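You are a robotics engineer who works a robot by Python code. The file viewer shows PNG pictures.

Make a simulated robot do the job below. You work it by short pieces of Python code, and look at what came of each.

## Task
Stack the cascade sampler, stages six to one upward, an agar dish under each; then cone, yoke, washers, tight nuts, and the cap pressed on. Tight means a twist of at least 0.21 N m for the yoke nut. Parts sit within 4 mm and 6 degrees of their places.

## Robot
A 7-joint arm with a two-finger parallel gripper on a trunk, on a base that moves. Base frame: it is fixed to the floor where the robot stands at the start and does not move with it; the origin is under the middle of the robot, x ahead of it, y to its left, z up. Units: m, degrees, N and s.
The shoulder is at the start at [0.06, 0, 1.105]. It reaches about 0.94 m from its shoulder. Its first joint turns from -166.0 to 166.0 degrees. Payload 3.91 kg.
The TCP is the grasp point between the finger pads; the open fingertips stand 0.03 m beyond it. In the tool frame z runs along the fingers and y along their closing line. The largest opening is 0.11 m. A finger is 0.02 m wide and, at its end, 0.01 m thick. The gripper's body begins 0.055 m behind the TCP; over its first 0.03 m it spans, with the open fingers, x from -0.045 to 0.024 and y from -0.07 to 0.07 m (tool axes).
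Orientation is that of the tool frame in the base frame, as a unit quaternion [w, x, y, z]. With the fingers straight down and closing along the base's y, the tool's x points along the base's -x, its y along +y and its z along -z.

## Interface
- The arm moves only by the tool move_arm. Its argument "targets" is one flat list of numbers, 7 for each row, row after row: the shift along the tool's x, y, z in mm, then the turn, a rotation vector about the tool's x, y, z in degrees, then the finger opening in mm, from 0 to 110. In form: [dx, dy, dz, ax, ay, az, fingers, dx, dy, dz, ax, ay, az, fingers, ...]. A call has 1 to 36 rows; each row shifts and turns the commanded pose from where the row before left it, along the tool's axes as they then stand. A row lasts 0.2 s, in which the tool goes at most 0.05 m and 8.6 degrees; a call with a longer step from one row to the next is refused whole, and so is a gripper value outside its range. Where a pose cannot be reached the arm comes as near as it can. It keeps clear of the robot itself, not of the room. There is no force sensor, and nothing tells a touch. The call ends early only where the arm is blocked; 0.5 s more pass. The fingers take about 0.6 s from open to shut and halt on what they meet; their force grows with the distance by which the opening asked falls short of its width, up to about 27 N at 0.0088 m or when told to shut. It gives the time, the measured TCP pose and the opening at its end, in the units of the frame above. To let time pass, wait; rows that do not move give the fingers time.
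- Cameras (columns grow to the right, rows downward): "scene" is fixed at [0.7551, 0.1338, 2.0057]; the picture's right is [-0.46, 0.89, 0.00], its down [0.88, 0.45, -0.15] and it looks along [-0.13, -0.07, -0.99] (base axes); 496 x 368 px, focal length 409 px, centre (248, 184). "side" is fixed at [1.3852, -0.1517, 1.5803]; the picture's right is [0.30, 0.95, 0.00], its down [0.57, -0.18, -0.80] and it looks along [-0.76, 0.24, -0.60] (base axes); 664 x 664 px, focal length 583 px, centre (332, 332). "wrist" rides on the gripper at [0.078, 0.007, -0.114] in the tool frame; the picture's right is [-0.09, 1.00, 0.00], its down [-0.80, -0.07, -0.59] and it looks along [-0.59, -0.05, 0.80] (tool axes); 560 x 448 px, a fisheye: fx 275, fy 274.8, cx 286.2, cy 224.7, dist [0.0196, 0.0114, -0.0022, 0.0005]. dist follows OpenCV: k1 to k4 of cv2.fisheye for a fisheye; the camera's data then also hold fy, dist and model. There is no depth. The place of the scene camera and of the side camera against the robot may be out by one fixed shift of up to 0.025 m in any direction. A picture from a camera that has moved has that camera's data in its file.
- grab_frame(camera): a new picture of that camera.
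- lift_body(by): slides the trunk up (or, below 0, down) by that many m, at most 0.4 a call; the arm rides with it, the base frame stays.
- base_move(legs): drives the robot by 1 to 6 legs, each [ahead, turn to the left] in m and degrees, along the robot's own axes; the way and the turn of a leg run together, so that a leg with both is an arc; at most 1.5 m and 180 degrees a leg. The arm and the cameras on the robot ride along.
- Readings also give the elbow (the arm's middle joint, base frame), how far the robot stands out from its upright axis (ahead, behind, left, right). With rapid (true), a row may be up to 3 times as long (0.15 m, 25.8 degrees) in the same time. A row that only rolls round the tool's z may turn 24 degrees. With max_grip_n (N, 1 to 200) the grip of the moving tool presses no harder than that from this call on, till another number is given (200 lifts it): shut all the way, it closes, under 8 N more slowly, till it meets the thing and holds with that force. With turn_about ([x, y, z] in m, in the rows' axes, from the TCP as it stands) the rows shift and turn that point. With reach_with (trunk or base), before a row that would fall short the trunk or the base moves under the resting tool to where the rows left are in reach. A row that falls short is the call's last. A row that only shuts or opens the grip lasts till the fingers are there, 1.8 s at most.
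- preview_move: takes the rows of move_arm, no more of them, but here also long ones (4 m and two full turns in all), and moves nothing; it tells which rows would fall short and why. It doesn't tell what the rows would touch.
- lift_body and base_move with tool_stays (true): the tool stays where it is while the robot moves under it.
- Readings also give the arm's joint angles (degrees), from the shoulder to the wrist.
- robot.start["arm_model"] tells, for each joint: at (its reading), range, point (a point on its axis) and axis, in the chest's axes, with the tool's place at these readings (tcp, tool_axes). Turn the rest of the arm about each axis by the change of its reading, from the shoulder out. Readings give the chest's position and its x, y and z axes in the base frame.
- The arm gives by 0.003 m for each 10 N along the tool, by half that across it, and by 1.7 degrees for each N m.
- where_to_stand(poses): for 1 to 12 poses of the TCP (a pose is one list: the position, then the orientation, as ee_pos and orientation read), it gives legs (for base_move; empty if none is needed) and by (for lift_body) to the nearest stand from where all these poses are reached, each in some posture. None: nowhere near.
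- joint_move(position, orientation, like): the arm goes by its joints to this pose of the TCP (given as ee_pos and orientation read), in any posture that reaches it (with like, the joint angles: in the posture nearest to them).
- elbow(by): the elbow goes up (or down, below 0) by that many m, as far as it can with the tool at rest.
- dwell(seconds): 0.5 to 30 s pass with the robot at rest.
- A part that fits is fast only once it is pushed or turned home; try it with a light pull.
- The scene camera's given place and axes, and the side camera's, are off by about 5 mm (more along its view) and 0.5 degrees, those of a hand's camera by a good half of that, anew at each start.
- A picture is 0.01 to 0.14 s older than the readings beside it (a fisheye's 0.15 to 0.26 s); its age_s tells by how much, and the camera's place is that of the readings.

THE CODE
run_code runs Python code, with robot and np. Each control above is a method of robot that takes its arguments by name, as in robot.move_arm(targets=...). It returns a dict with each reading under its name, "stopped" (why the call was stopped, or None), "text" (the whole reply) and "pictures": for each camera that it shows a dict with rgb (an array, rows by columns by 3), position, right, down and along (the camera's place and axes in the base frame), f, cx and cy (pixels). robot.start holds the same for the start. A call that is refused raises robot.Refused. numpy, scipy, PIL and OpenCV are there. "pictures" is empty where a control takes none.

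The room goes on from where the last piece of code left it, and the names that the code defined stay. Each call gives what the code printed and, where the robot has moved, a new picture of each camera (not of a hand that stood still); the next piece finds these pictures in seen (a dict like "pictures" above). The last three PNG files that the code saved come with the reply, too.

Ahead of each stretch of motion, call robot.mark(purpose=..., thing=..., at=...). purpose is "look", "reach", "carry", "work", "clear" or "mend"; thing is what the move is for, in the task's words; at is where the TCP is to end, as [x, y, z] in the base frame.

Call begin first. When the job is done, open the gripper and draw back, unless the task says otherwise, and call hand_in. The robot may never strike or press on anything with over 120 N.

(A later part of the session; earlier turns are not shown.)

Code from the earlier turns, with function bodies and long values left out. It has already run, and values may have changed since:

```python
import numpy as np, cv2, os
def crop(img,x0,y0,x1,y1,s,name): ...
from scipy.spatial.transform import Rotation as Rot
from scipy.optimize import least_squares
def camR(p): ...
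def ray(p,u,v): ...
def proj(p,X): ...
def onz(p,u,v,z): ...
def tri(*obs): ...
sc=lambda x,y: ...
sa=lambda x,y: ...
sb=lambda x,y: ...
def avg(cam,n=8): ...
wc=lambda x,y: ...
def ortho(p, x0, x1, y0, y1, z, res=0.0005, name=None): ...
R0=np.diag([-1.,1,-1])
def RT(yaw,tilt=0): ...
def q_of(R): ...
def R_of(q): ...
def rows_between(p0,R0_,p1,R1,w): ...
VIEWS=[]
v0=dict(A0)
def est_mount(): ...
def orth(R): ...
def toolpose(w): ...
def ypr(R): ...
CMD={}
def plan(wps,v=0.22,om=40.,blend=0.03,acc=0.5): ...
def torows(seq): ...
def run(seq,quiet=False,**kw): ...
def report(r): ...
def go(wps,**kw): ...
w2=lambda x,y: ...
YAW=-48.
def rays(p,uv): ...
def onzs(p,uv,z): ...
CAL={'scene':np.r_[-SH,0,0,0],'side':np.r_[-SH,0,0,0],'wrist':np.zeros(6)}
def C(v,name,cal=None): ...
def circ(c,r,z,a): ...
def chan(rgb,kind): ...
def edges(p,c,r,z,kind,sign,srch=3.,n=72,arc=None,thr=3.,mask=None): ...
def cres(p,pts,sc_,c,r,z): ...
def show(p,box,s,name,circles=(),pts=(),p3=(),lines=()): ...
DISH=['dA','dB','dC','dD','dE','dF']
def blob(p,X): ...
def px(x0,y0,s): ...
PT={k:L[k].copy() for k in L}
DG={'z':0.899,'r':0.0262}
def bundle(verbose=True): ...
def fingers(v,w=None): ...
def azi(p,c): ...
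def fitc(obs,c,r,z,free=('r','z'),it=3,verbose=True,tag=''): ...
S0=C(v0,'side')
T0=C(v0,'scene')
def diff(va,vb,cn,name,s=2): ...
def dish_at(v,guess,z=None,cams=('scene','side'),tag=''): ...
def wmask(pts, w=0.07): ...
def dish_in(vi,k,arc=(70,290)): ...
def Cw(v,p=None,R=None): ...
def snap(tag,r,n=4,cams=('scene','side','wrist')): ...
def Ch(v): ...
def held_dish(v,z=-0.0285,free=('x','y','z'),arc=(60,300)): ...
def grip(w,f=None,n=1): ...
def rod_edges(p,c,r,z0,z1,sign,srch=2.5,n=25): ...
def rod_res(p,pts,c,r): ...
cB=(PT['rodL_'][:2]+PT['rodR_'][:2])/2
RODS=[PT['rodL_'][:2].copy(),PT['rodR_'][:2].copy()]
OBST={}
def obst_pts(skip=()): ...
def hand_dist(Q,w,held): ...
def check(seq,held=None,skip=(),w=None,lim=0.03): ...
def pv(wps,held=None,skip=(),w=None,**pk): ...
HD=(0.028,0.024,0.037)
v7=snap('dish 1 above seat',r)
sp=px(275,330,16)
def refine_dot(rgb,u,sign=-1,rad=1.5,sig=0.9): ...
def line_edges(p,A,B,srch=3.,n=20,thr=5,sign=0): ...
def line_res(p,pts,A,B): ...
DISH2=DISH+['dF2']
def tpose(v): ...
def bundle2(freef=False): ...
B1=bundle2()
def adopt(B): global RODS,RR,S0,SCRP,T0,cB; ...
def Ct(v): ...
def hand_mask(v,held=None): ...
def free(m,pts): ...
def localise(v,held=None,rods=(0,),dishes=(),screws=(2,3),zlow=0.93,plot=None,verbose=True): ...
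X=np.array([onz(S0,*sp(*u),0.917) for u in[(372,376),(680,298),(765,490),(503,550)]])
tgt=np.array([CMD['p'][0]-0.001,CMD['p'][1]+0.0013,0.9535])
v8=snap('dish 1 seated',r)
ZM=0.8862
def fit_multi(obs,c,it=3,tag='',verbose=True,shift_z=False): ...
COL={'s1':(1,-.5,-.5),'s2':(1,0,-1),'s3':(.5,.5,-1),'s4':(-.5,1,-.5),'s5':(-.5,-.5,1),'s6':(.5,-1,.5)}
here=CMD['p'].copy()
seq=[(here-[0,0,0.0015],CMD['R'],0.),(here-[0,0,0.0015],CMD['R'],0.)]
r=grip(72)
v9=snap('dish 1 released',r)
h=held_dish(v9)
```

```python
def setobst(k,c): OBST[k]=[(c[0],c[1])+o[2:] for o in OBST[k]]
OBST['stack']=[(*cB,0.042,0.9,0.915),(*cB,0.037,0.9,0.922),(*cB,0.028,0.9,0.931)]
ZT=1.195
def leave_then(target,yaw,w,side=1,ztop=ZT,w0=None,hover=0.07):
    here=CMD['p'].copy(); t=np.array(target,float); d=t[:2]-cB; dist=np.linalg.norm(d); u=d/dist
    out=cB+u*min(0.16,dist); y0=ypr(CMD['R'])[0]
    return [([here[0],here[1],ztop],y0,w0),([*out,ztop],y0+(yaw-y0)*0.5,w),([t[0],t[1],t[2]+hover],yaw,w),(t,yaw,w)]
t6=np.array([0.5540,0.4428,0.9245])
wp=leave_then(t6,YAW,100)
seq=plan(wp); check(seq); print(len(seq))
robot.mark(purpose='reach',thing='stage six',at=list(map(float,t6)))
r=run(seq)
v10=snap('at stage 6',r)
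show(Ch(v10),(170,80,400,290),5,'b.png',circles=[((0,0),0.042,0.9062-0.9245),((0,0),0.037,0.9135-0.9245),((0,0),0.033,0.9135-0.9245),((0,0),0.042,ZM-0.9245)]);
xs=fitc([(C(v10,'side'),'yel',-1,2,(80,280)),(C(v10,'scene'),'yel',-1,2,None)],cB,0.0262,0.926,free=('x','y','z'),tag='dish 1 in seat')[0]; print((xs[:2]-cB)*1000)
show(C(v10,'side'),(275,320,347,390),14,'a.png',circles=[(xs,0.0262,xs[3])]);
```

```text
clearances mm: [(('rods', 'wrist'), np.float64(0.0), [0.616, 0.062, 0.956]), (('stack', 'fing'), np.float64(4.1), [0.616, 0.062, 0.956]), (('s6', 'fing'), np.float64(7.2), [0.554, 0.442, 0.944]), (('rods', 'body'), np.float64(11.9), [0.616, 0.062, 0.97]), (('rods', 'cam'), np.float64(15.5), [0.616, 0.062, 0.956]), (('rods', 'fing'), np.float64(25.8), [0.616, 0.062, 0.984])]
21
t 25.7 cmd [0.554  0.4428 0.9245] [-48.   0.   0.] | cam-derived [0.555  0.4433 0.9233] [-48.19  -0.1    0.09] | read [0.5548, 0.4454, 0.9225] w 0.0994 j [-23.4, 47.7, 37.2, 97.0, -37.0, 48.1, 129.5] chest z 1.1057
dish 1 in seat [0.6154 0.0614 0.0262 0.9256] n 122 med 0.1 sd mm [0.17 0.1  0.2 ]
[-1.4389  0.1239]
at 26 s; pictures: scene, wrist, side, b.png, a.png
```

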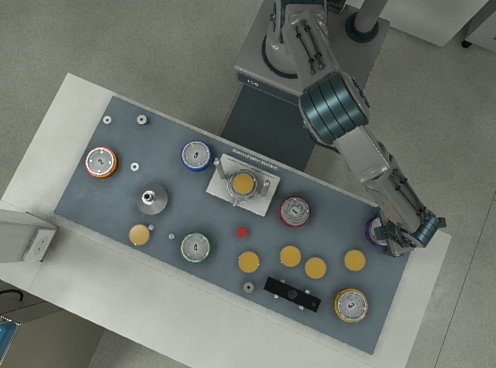

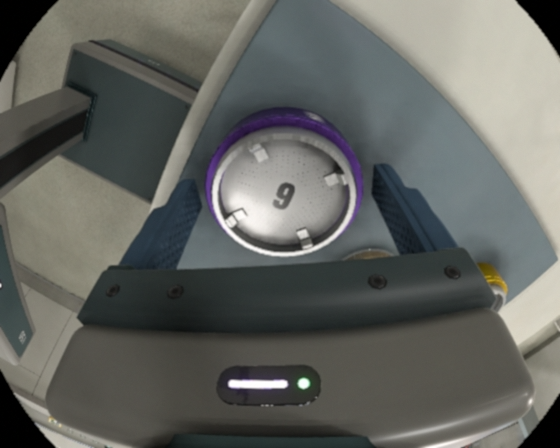

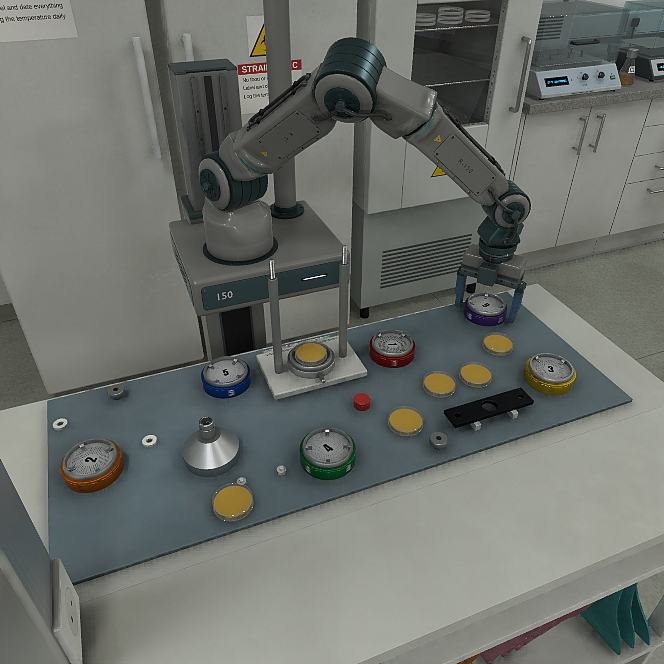

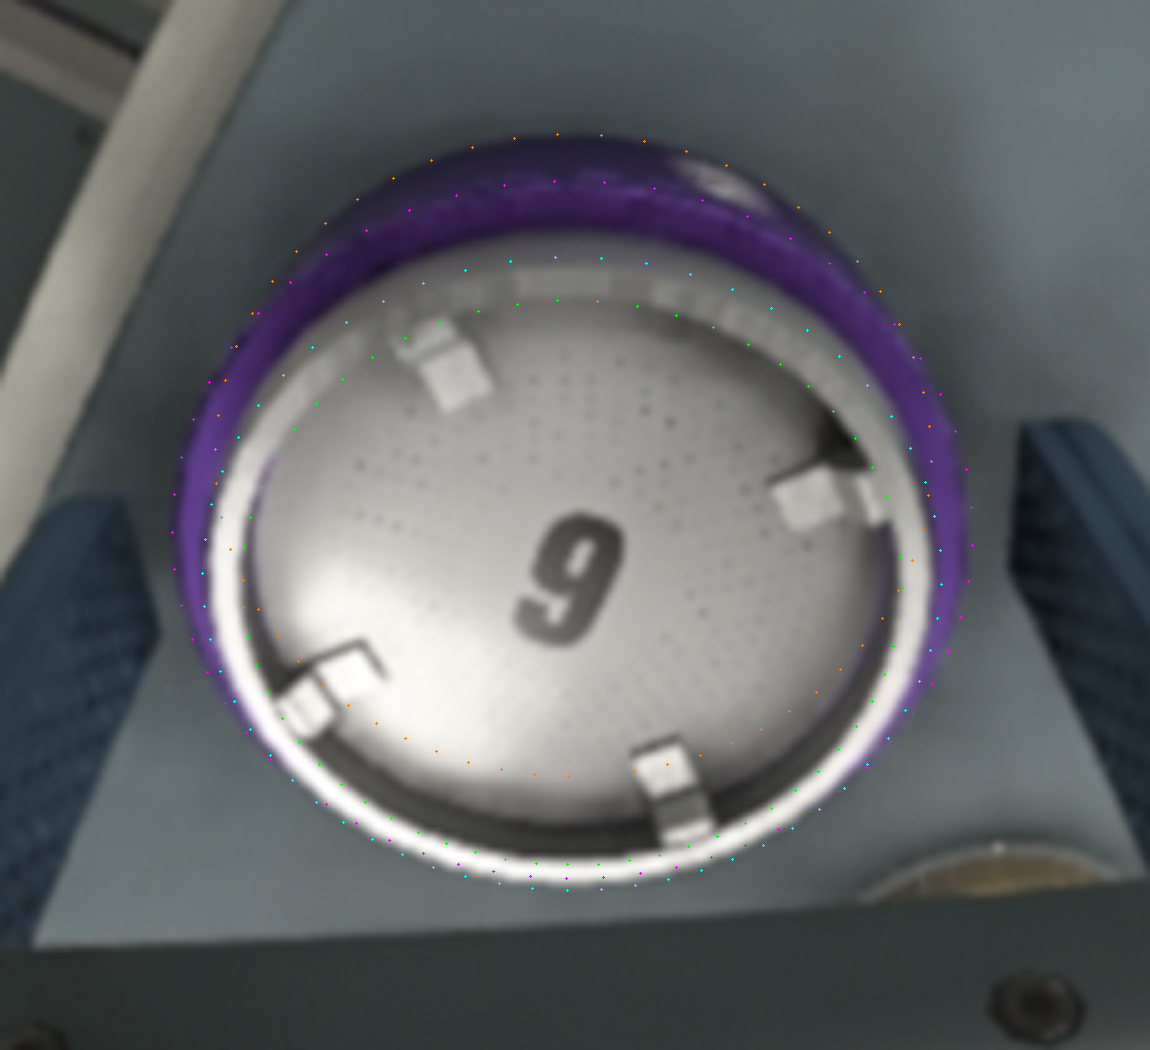

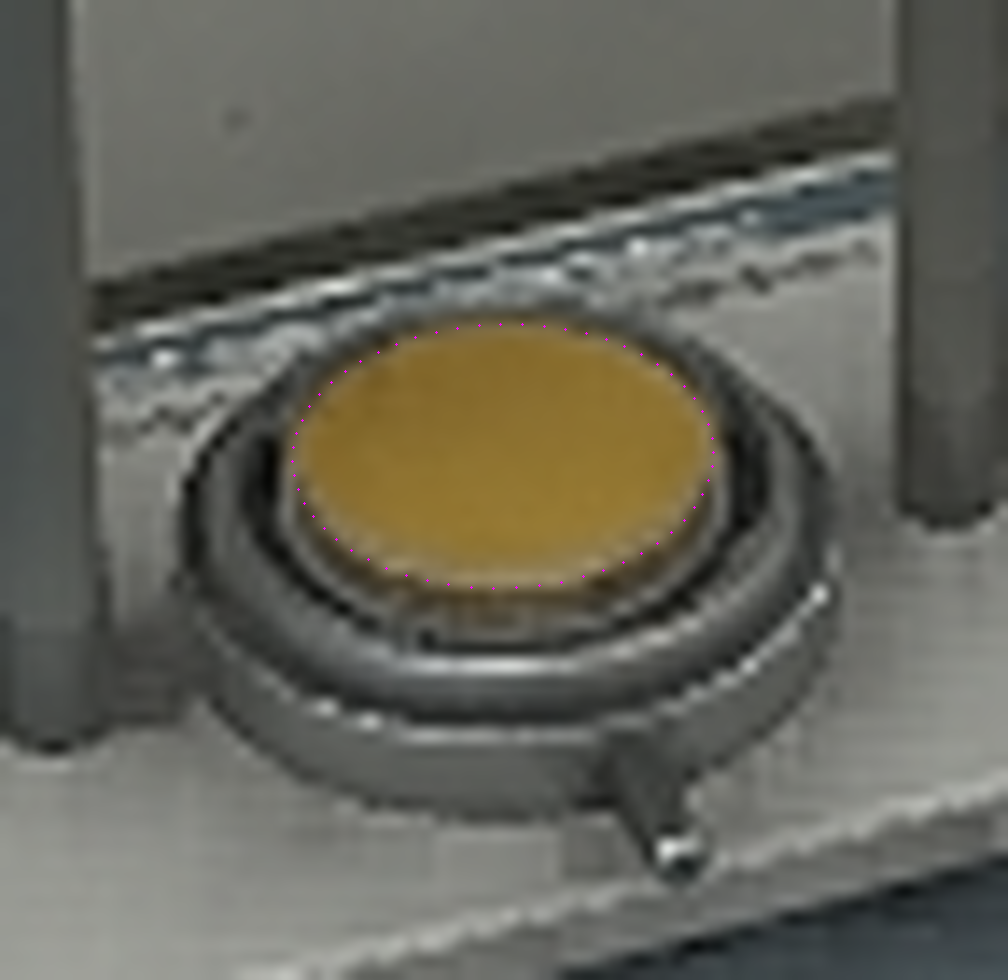

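```python
here=CMD['p'].copy()
r=run([(here+[0,0,0.0035],CMD['R'],92.)],quiet=True,max_grip_n=18)
r=grip(0,18)
v11=snap('stage 6 gripped',r)
H=Ch(v11); z0=ZM-0.928
a=fitc([(H,'lum',-1,3,(100,260))],(0,0),0.0365,z0+0.027,free=('x','y','r'),tag='rim outer far')[0]
a=fitc([(H,'lum',1,3,(100,260))],(0,0),0.033,z0+0.027,free=('x','y','r'),tag='rim inner far')[0]
a=fitc([(H,COL['s6'],1,3,(-90,90))],(0,0),0.037,z0+0.020,free=('x','y','r'),tag='spigot foot near')[0]
a=fitc([(H,COL['s6'],-1,3,(-50,50))],(0,0),0.0415,z0,free=('x','y'),tag='ring foot near')[0]
show(H,(170,80,400,290),5,'b.png',circles=[((0,0),0.0415,z0+0.02),((0,0),0.0365,z0+0.027),((0,0),0.033,z0+0.027),((0,0),0.0415,z0),((0,0),0.037,z0+0.02)]);
```

```text
t 27.5 cmd [0.554  0.4428 0.928 ] [-48.   0.   0.] | cam-derived [0.5528 0.4432 0.9278] [-48.23  -0.1    0.1 ] | read [0.5528, 0.4438, 0.9288] w 0.0836 j [-23.2, 47.1, 37.3, 97.2, -36.6, 48.4, 129.3] chest z 1.1056
rim outer far [ 0.001  -0.0005  0.037  -0.0148] n 40 med 0.1 sd mm [0.16 0.06 0.11]
rim inner far [ 0.0008 -0.0004  0.0338 -0.0148] n 38 med 0.09 sd mm [0.14 0.06 0.1 ]
spigot foot near [ 0.002  -0.0005  0.0391 -0.0218] n 45 med 0.23 sd mm [0.15 0.07 0.12]
ring foot near [-0.0004 -0.0001  0.0415 -0.0418] n 24 med 0.3 sd mm [0.09 0.18]
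at 28 s; pictures: scene, wrist, side, b.png
```

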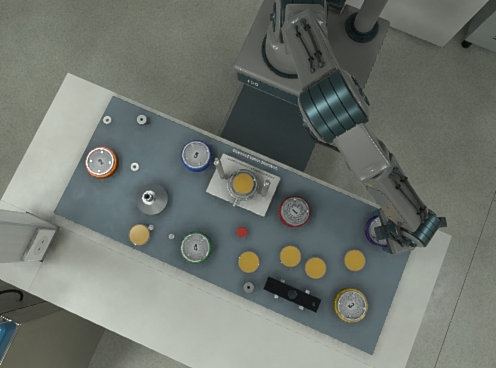

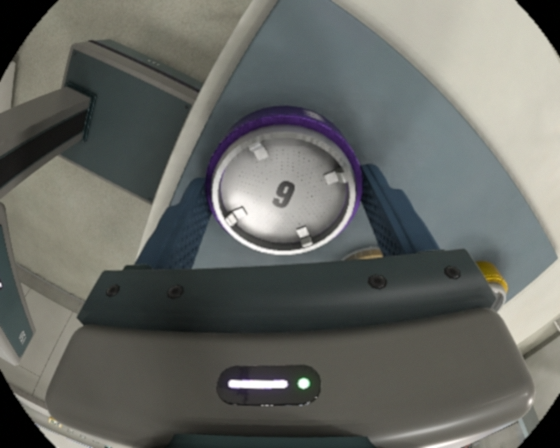

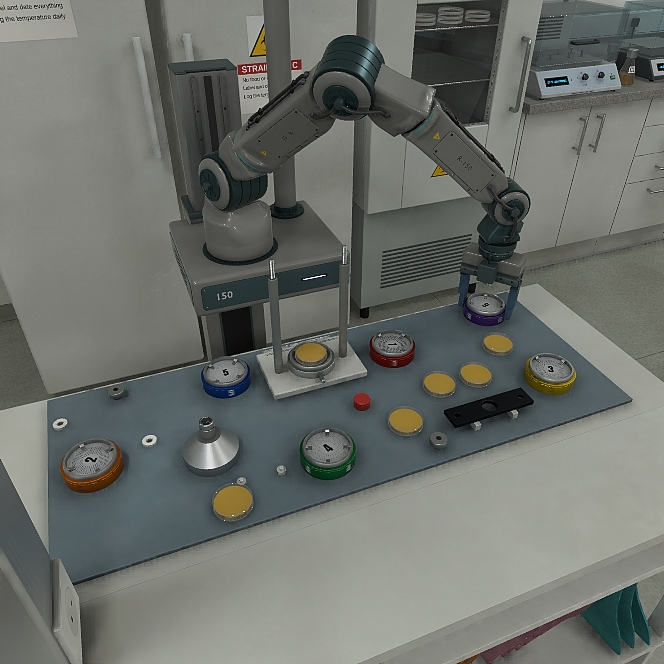

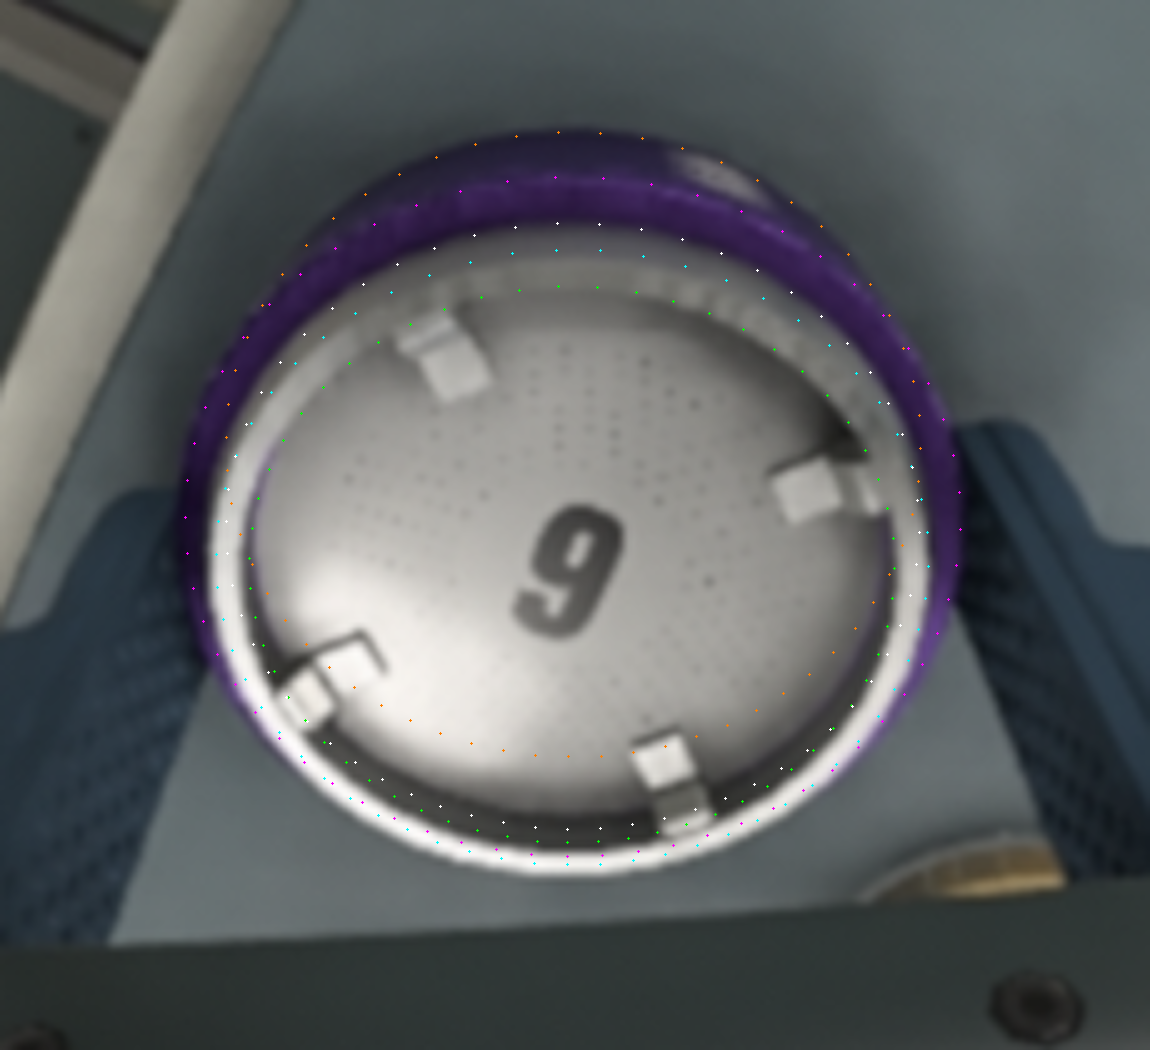

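```python
def held_stage(v,k,z0=-0.041,tag='stage in hand'):
    H=Ch(v)
    x=fit_multi([(H,0.037,z0+0.027,'lum',-1,4,(110,250)),(H,0.0338,z0+0.027,'lum',1,4,(110,250)),(H,0.0422,z0,COL[k],-1,4,(-50,50)),(H,0.038,z0+0.02,COL[k],1,4,(-85,85))],(0,0),it=4,shift_z=True,verbose=False)
    x[2]+=z0; print(tag,(x*1000).round(1)); return x
held_stage(v10,'s6',-0.038); held_stage(v11,'s6')
def to_stack(z,off=(0,0),lift=0.07,yaw=YAW,ztop=ZT+0.005,out=0.165):
    here=CMD['p'].copy(); d=here[:2]-cB; dist=np.linalg.norm(d); u=d/dist; o=cB+u*min(out,dist); y0=ypr(CMD['R'])[0]; c=cB+np.array(off)
    return [(here+[0,0,lift],y0,None),([*o,ztop],y0+(yaw-y0)*0.7,None),([*c,ztop+0.003],yaw,None),([*c,z+0.03],yaw,None),([*c,z],yaw,None)]
def hand2world(h,R=None): return (RT(YAW) if R is None else R)@R0@np.array(h)
HS=(0.0425,0.013,0.042)
hs=held_stage(v11,'s6'); off=-hand2world(hs)[:2]
OBST.pop('s6')
wp=to_stack(0.969,off)
seq=plan(wp); check(seq,HS,w=84); print(len(seq))
robot.mark(purpose='carry',thing='stage six',at=[float(cB[0]),float(cB[1]),0.956])
r=run(seq)
v12=snap('stage 6 above base',r)
localise(v12,HS)
hs=held_stage(v12,'s6'); print('stage - seat',((v12['tp']+hand2world(hs,v12['tR']))-np.r_[cB,0])*1000)
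X=v12['tp']+hand2world(hs,v12['tR'])
show(C(v12,'side'),(270,305,352,390),12,'a.png',circles=[(X,0.0422,X[2]),(X,0.037,X[2]+0.027),(cB,0.042,0.915)]);
```

```text
stage in hand [  1.   -0.3 -40.5]
stage in hand [  0.5  -0.4 -41.3]
stage in hand [  0.5  -0.4 -41.3]
clearances mm: [(('stack', 'held'), np.float64(0.0), [0.617, 0.062, 0.969]), (('rods', 'wrist'), np.float64(8.7), [0.617, 0.062, 0.988]), (('rods', 'held'), np.float64(9.0), [0.616, 0.065, 1.167]), (('rods', 'body'), np.float64(12.5), [0.617, 0.062, 0.969]), (('rods', 'cam'), np.float64(14.8), [0.617, 0.062, 0.978]), (('stack', 'fing'), np.float64(15.8), [0.617, 0.062, 0.969]), (('rods', 'fing'), np.float64(27.2), [0.617, 0.062, 0.969])]
20
t 32.0 cmd [0.6168 0.0619 0.969 ] [-48.   0.   0.] | cam-derived [0.6169 0.0616 0.9686] [-48.26  -0.07   0.13] | read [0.6167, 0.0638, 0.9692] w 0.0836 j [26.6, 24.0, 35.1, 127.2, -24.0, 35.1, 78.5] chest z 1.1055
true [0.6162 0.0624 0.9689] [-48.33  -0.08   0.15] true-cmd [-0.5  0.5 -0.1] true-camder [-0.6  0.8  0.4] sd [0.4 0.1 0.5] res [(66, 0.06), (2, 0.75), (2, 1.05)]
stage in hand [  0.6  -0.4 -41.3]
stage - seat [ -0.3826   0.4671 927.6285]
at 32 s; pictures: scene, wrist, side, a.png
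```

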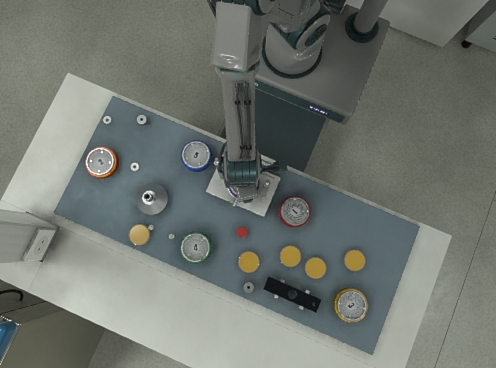

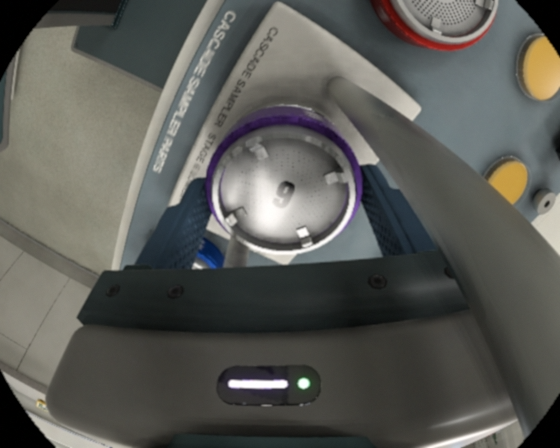

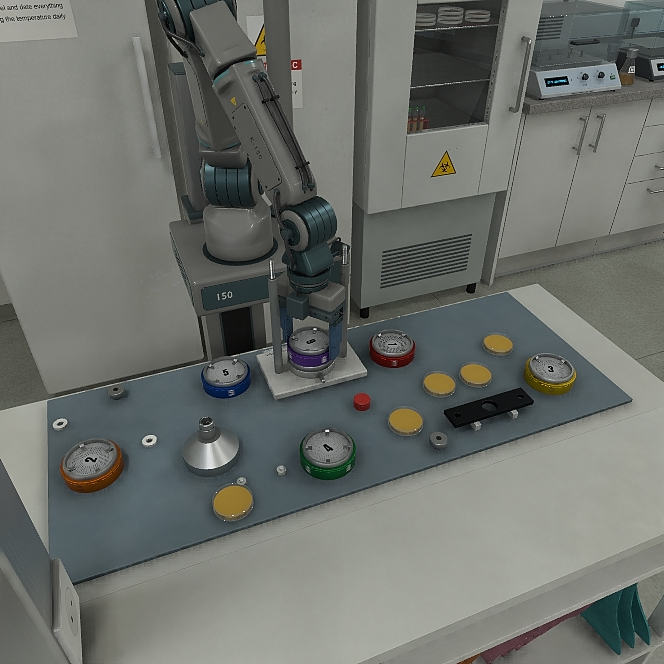

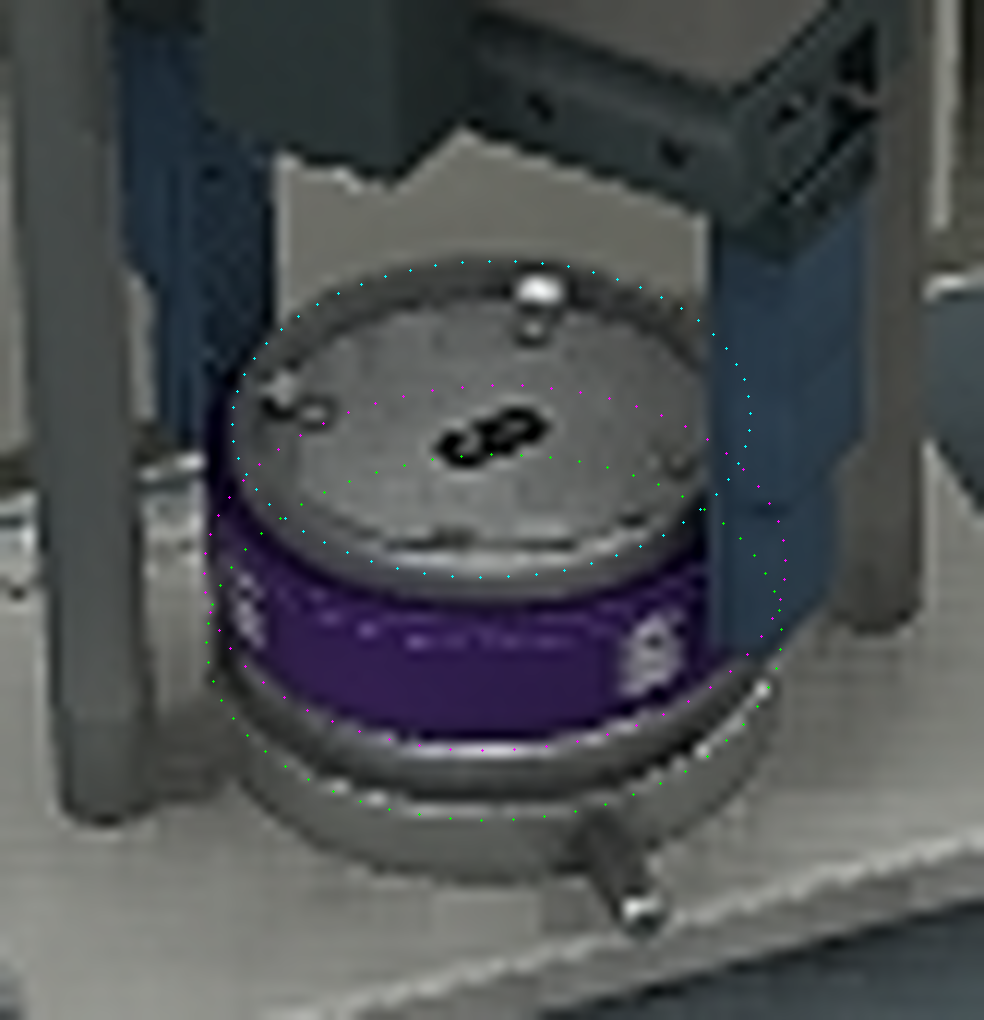

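```python
tgt=CMD['p']+np.array([0.0004,-0.0005,-0.0136])
r=go([(tgt,YAW,None)],v=0.03,acc=0.3)
v13=snap('stage 6 seated',r)
localise(v13,HS)
hs=held_stage(v13,'s6'); X=v13['tp']+hand2world(hs,v13['tR']); print('stage - seat',(X-np.r_[cB,0])*1000)
show(C(v13,'side'),(270,305,352,390),12,'a.png',circles=[(X,0.0422,X[2]),(X,0.037,X[2]+0.027),(cB,0.042,0.915)]);
```

```text
t 33.0 cmd [0.6172 0.0614 0.9554] [-48.   0.   0.] | cam-derived [0.6178 0.0611 0.9573] [-48.36  -0.26   0.25] | read [0.6164, 0.063, 0.9573] w 0.0836 j [25.3, 25.4, 33.5, 127.4, -25.5, 33.4, 79.8] chest z 1.1056
true [0.617  0.0619 0.9577] [-48.47  -0.25   0.29] true-cmd [-0.1  0.5  2.3] true-camder [-0.7  0.8  0.4] sd [0.5 0.1 0.6] res [(66, 0.06), (2, 1.0), (2, 0.59)]
stage in hand [  0.3  -0.4 -40.8]
stage - seat [  0.4015   0.2353 916.9298]
at 33 s; pictures: scene, wrist, side, a.png
```

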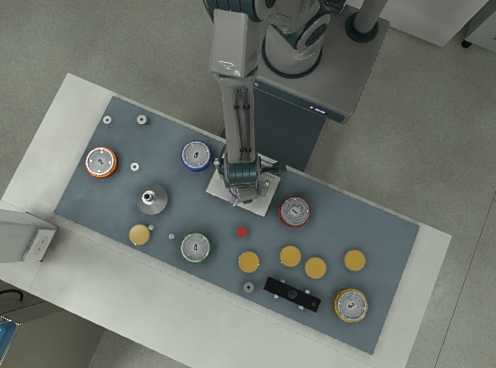

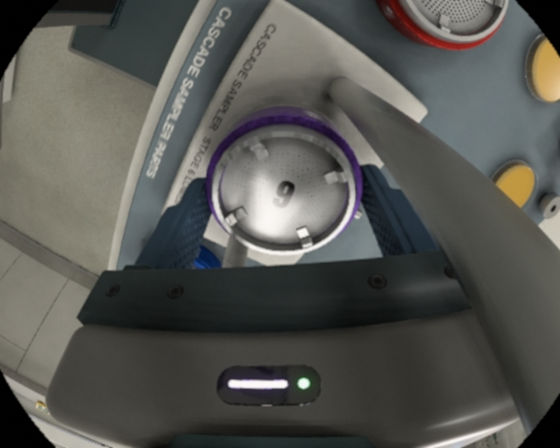

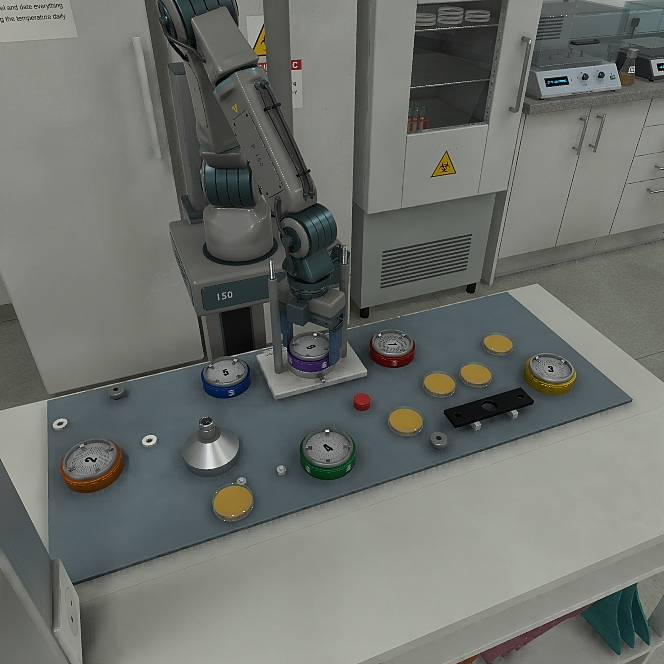

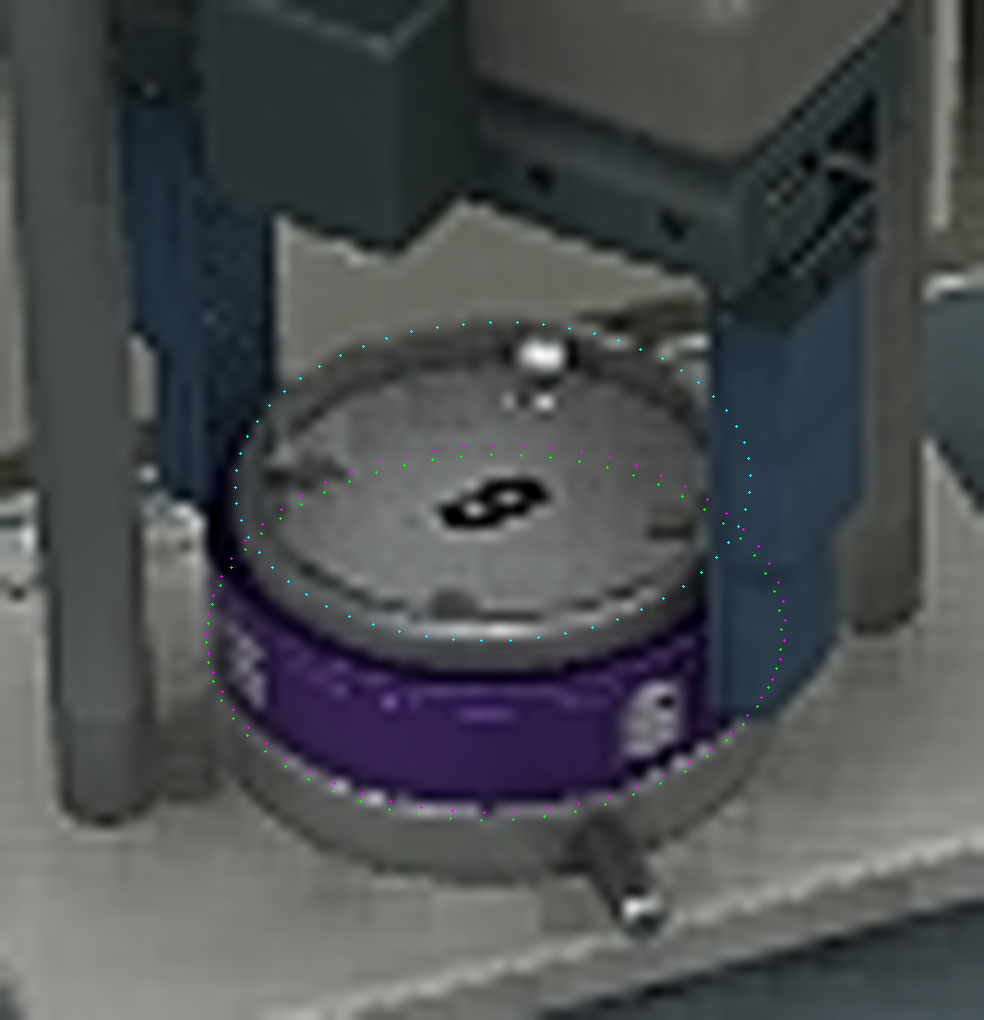

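```python
def release(thing,w):
    robot.mark(purpose='clear',thing=thing,at=list(map(float,CMD['p']))); return run([(CMD['p'].copy(),CMD['R'].copy(),float(w))],quiet=True)
def reach(thing,t,yaw,w,key=None,lim=0.004,**kw):
    wp=leave_then(t,yaw,w,**kw); seq=plan(wp); check(seq)
    pr=robot.preview_move(targets=torows(seq[:36]))['text']; print(len(seq),pr)
    assert 'every row' in pr
    robot.mark(purpose='reach',thing=thing,at=list(map(float,t)))
    return run(seq)
def stack_obst(n,dish):
    z=0.9165+n*0.02
    OBST['stack']=[(*cB,0.0425,0.9,z),(*cB,0.037,0.9,z+0.007)]+([(*cB,0.028,0.9,z+0.015)] if dish else [])
def grasp_clear(t,yaw,w,skip=()):
    O=obst_pts(skip); R=RT(yaw); out=[]
    for k,Pn in O.items():
        d=min(v.min() for v in hand_dist((Pn-np.array(t))@R,w,None).values())
        if d<0.02: out.append((k,round(d*1000,1)))
    return out
for d in DISH[:5]:
    setobst(d,PT[d]); print(d,[(y,grasp_clear([*PT[d][:2],0.923],y,70,(d,))) for y in(-48,-70,-90,-20)])
stack_obst(1,False)
release('stage six',98)
t=np.array([*PT['dC'][:2],0.923])
```

```text
dA [(-48, [('cone', np.float64(17.5))]), (-70, [('cone', np.float64(12.5)), ('k1', np.float64(12.4))]), (-90, [('cone', np.float64(12.6)), ('k1', np.float64(0.6))]), (-20, [])]
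dB [(-48, [('nutB', np.float64(4.5)), ('yoke', np.float64(19.2))]), (-70, [('nutB', np.float64(5.0))]), (-90, [('nutB', np.float64(8.5))]), (-20, [('yoke', np.float64(17.0))])]
dC [(-48, [('dD', np.float64(17.2))]), (-70, [('yoke', np.float64(12.6))]), (-90, [('yoke', np.float64(12.6))]), (-20, [('dD', np.float64(0.7))])]
dD [(-48, [('dC', np.float64(17.9)), ('yoke', np.float64(18.9))]), (-70, [('yoke', np.float64(11.0))]), (-90, [('yoke', np.float64(11.0))]), (-20, [('dC', np.float64(0.5))])]
dE [(-48, []), (-70, []), (-90, []), (-20, [])]
at 34 s; pictures: scene, wrist, side
```

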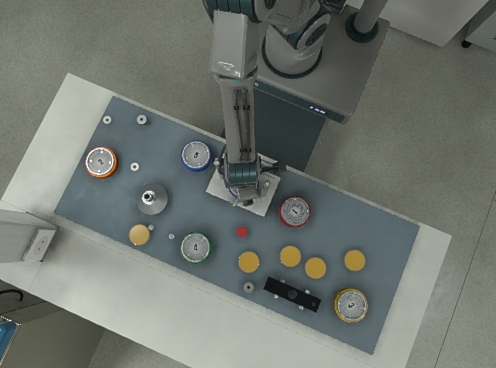

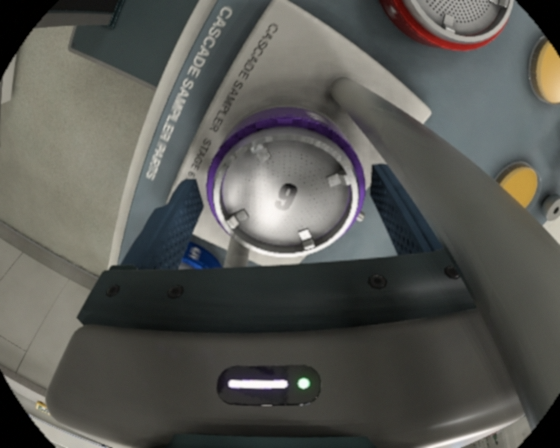

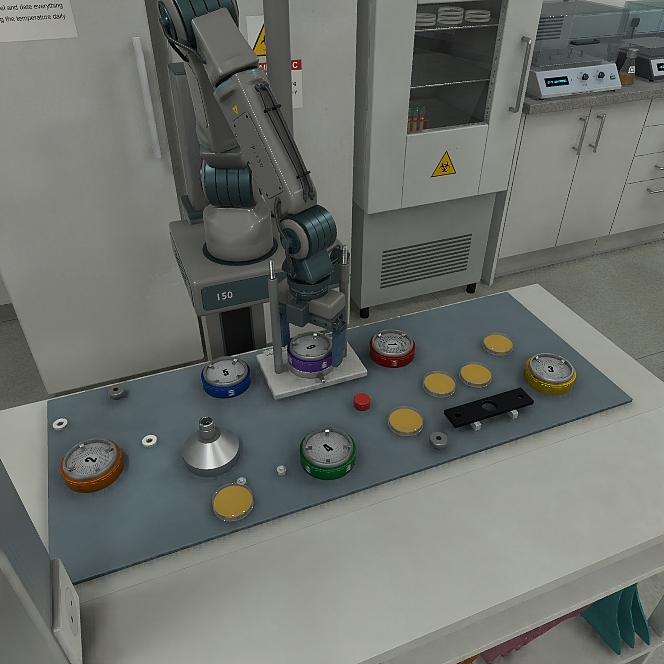

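```python
_plan=plan
def plan(wps,**kw):
    seq=_plan(wps,**kw); last=CMD['w']; ws=[s[2] for s in seq]; out=[]
    for i,(p,R,w) in enumerate(seq):
        # the value that this change heads for
        j=i
        while j+1<len(ws) and abs(ws[j+1]-ws[j])>1e-6: j+=1
        goal=ws[j]
        if abs(w-last)>=4 or (abs(w-goal)<1e-6 and abs(w-last)>1e-6):
            last=goal if abs(goal-w)<4 else w
        out.append((p,R,round(float(last),2)))
    out[-1]=(out[-1][0],out[-1][1],ws[-1]); return out
def stack_check(n,k=None,dish=False,v=None):
    v=v or VIEWS[-1]; S=C(v,'side'); T=C(v,'scene'); z=0.9165+n*0.02
    if dish:
        xs=fitc([(S,'yel',-1,3,(80,280)),(T,'yel',-1,3,None)],cB,0.0262,z+0.009,free=('x','y','z'),verbose=False)[0]; print('dish in seat: off mm',((xs[:2]-cB)*1000).round(1),'agar z',xs[3].round(4),'over shoulder',round((xs[3]-z)*1000,1))
    circles=[(cB,0.0422,0.9165+i*0.02) for i in range(n+1)]+[(cB,0.037,z+0.007)]
    u=proj(S,np.r_[cB,z]); show(S,(u[0]-40,u[1]-35,u[0]+40,390),10,'a.png',circles=circles[-3:])
r=reach('agar dish',t,YAW,70)
v14=snap('at dish C',r); held_dish(v14); stack_check(1)
```

```text
clearances mm: [(('rods', 'wrist'), np.float64(0.9), [0.617, 0.061, 0.96]), (('stack', 'fing'), np.float64(6.1), [0.617, 0.061, 0.96]), (('dC', 'fing'), np.float64(7.0), [0.725, 0.259, 0.927]), (('rods', 'body'), np.float64(12.4), [0.617, 0.061, 0.991]), (('rods', 'cam'), np.float64(14.9), [0.617, 0.061, 0.964]), (('dD', 'fing'), np.float64(17.9), [0.725, 0.259, 0.927]), (('yoke', 'fing'), np.float64(20.1), [0.725, 0.259, 0.923])]
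18 every row is in reach
t 37.8 cmd [0.7246 0.259  0.923 ] [-48.   0.   0.] | cam-derived [0.7258 0.2579 0.9227] [-48.17  -0.07   0.07] | read [0.7256, 0.2599, 0.9234] w 0.0702 j [1.6, 48.4, 35.5, 94.2, -35.2, 49.0, 101.0] chest z 1.1043
dish in hand [-0.0007  0.0009  0.0263 -0.0283] n 60 med 0.11 sd mm [0.14 0.04 0.19]
at 38 s; pictures: scene, wrist, side, a.png
```

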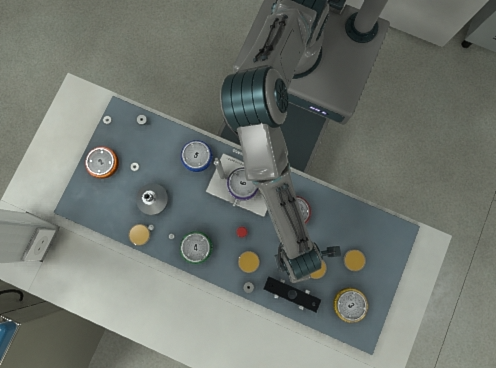

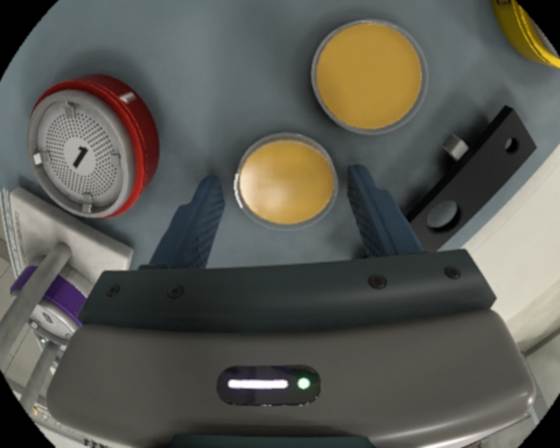

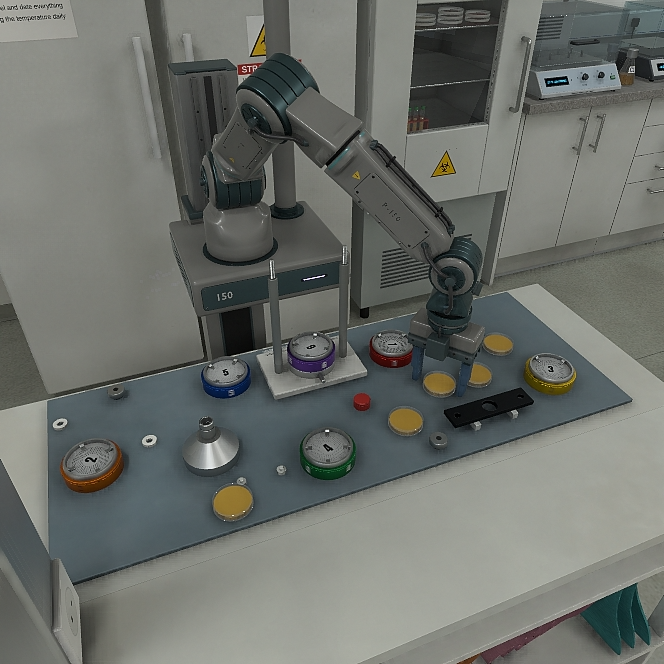

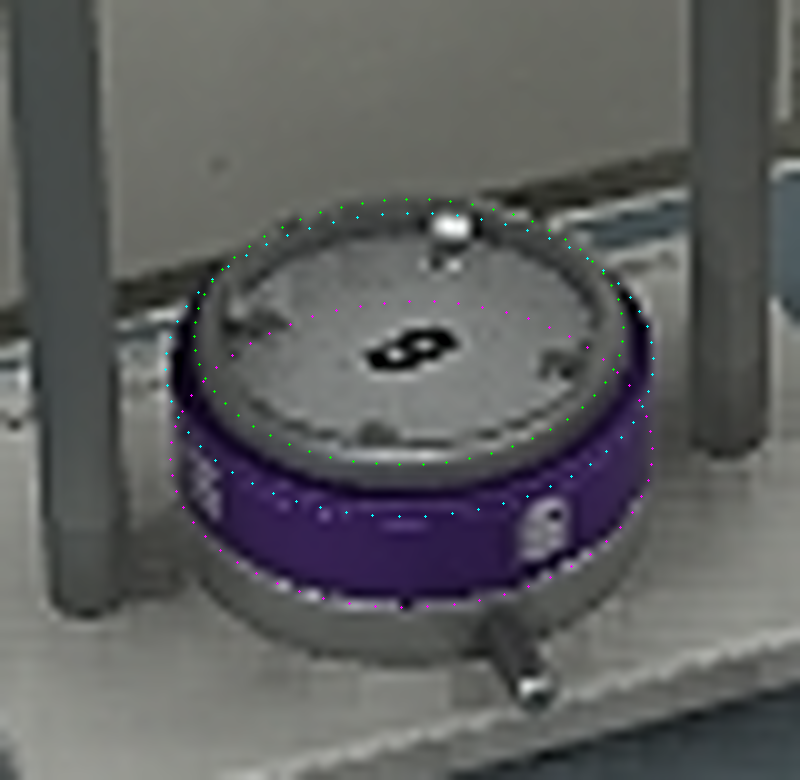

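```python
def carry_dish(key,zagar,above=0.011):
    r=grip(0,10); v=snap('dish gripped',r,cams=('wrist',)); h=held_dish(v)
    assert 0.053<r['width']<0.058,r['width']
    OBST.pop(key,None)
    off=-hand2world(np.r_[h[:2],0])[:2]; z=zagar-h[3]
    seq=plan(to_stack(z+above,off)); check(seq,HD,w=56)
    robot.mark(purpose='carry',thing='agar dish',at=[float(cB[0]),float(cB[1]),float(z)])
    r=run(seq); v=snap('dish above seat',r); return look_dish(v)
def look_dish(v):
    localise(v,HD,zlow=0.93); h=held_dish(v); X=v['tp']+hand2world(np.r_[h[:2],h[3]],v['tR']); print('dish - axis',((X-np.r_[cB,0])*1000).round(1)); return X
X=carry_dish('dC',0.9463)
v=VIEWS[-1]
show(Ct(v),(190,80,390,280),5,'b.png',circles=[(cB,0.037,0.9435),(cB,0.0338,0.9435)]);
```

```text
t 39.5 cmd [0.7246 0.259  0.923 ] [-48.   0.   0.] | cam-derived [0.7254 0.2579 0.9223] [-47.89  -0.05   0.12] | read [0.7239, 0.2594, 0.9232] w 0.0547 j [1.6, 48.3, 35.5, 94.2, -35.1, 49.0, 100.7] chest z 1.1043
dish in hand [-0.0001 -0.0005  0.0263 -0.0298] n 60 med 0.1 sd mm [0.18 0.05 0.23]
clearances mm: [(('stack', 'held'), np.float64(6.6), [0.617, 0.062, 0.987]), (('rods', 'wrist'), np.float64(9.1), [0.617, 0.062, 0.991]), (('rods', 'body'), np.float64(12.5), [0.617, 0.062, 0.995]), (('stack', 'fing'), np.float64(13.6), [0.617, 0.062, 0.987]), (('rods', 'cam'), np.float64(14.9), [0.617, 0.062, 0.987]), (('dD', 'held'), np.float64(16.0), [0.725, 0.259, 0.927]), (('dD', 'fing'), np.float64(18.5), [0.725, 0.259, 0.927])]
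t 43.5 cmd [0.6172 0.0615 0.9871] [-48.   0.   0.] | cam-derived [0.6168 0.0614 0.9854] [-47.77   0.08  -0.11] | read [0.6167, 0.0622, 0.9872] w 0.0547 j [30.5, 22.5, 39.4, 126.3, -23.0, 38.3, 77.2] chest z 1.1048
true [0.617  0.0615 0.9877] [-47.84   0.12  -0.1 ] true-cmd [-0.2 -0.1  0.5] true-camder [0.2 0.  2.2] sd [0.4 0.1 0.5] res [(79, 0.07), (2, 1.41), (2, 1.5)]
dish in hand [ 0.0002 -0.0005  0.0263 -0.0302] n 60 med 0.13 sd mm [0.15 0.04 0.18]
dish - axis [ -0.1  -0.3 957.4]
at 44 s; pictures: scene, wrist, side, b.png
```

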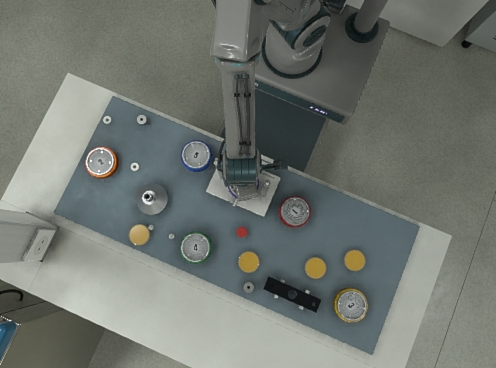

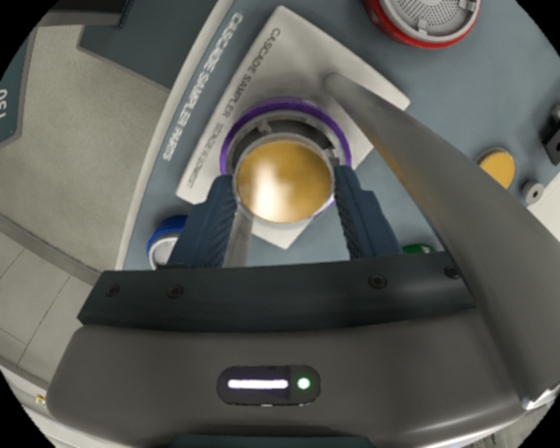

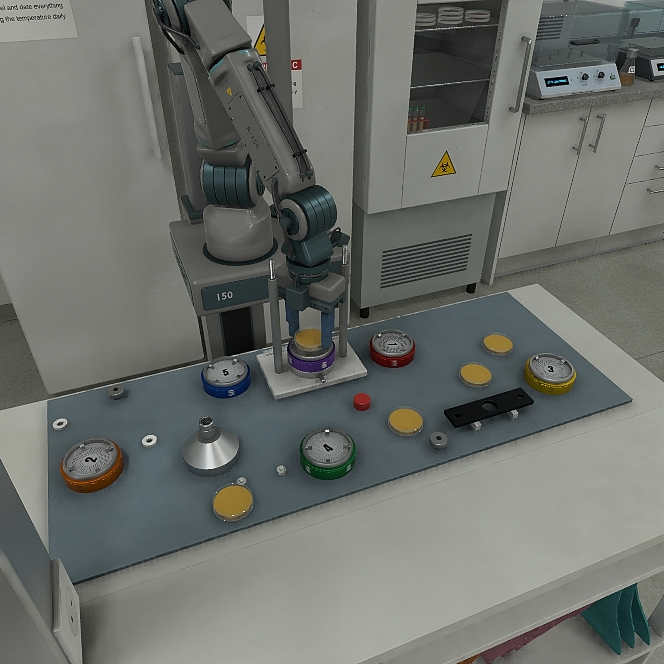

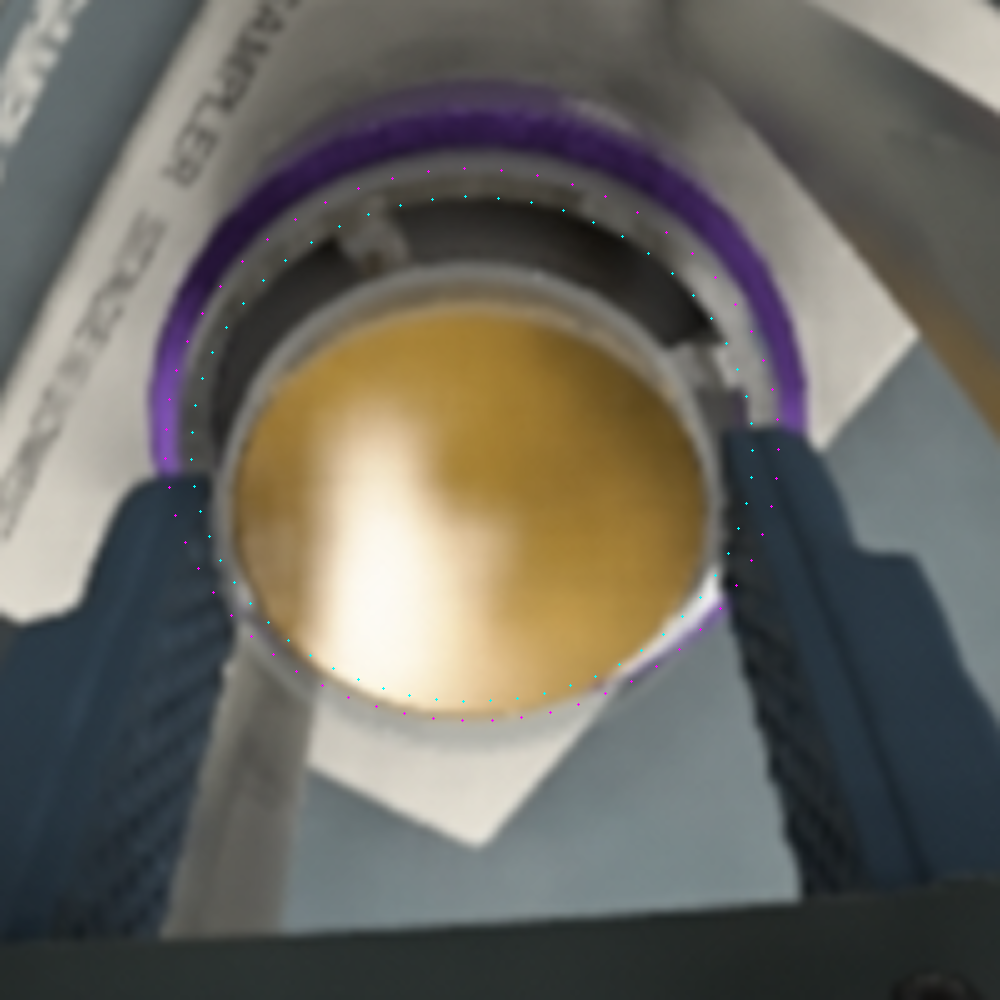

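```python
def top_stage(v,k,zb,held=HD):
    W=Ct(v); m=hand_mask(v,held)
    return fit_multi([(W,0.0422,zb+0.0195,COL[k],-1,3,[(-100,-60),(60,100)],m),(W,0.038,zb+0.02,COL[k],1,3,(-85,85),m)],cB,it=3,tag='top stage')
c=top_stage(VIEWS[-1],'s6',0.9165); print((c[:2]-cB)*1000)
def lower(X,c,ztarget,extra=0.0008,v=0.03):
    d=np.r_[c[:2]-X[:2],ztarget-X[2]-extra]; print('move mm',(d*1000).round(1)); assert np.abs(d[:2]).max()<0.005 and -0.03<d[2]<0
    here=CMD['p'].copy()
    return go([(here+d*[1,1,0.35],None,None),(here+d,None,None)],v=v,acc=0.3)
r=lower(X,(c[:2]+cB)/2,0.9463)
v=snap('dish 2 seated',r); X=look_dish(v)
show(C(v,'side'),(270,300,352,390),11,'a.png',circles=[(X,0.0262,X[2]),(cB,0.037,0.9435)]);
```

```text
top stage [0.6175 0.0615 0.    ] res [(5, -1.39), (7, -1.8), (40, -0.08)]
[0.6431 0.2496]
move mm [  0.4   0.5 -11.9]
t 44.6 cmd [0.6177 0.062  0.9752] [-48.   0.   0.] | cam-derived [0.617  0.0612 0.9768] [-47.86  -0.01  -0.08] | read [0.6161, 0.0618, 0.9769] w 0.0547 j [29.3, 23.7, 38.1, 126.6, -24.2, 37.0, 78.3] chest z 1.1054
true [0.6169 0.0615 0.9777] [-47.96   0.04  -0.05] true-cmd [-0.8 -0.4  2.6] true-camder [-0.2  0.4  0.9] sd [0.4 0.1 0.5] res [(80, 0.06), (2, 0.52), (2, 0.96)]
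dish in hand [ 0.0004 -0.0005  0.0263 -0.0298] n 60 med 0.11 sd mm [0.13 0.04 0.17]
dish - axis [ -0.1  -0.3 948. ]
at 45 s; pictures: scene, wrist, side, a.png
```

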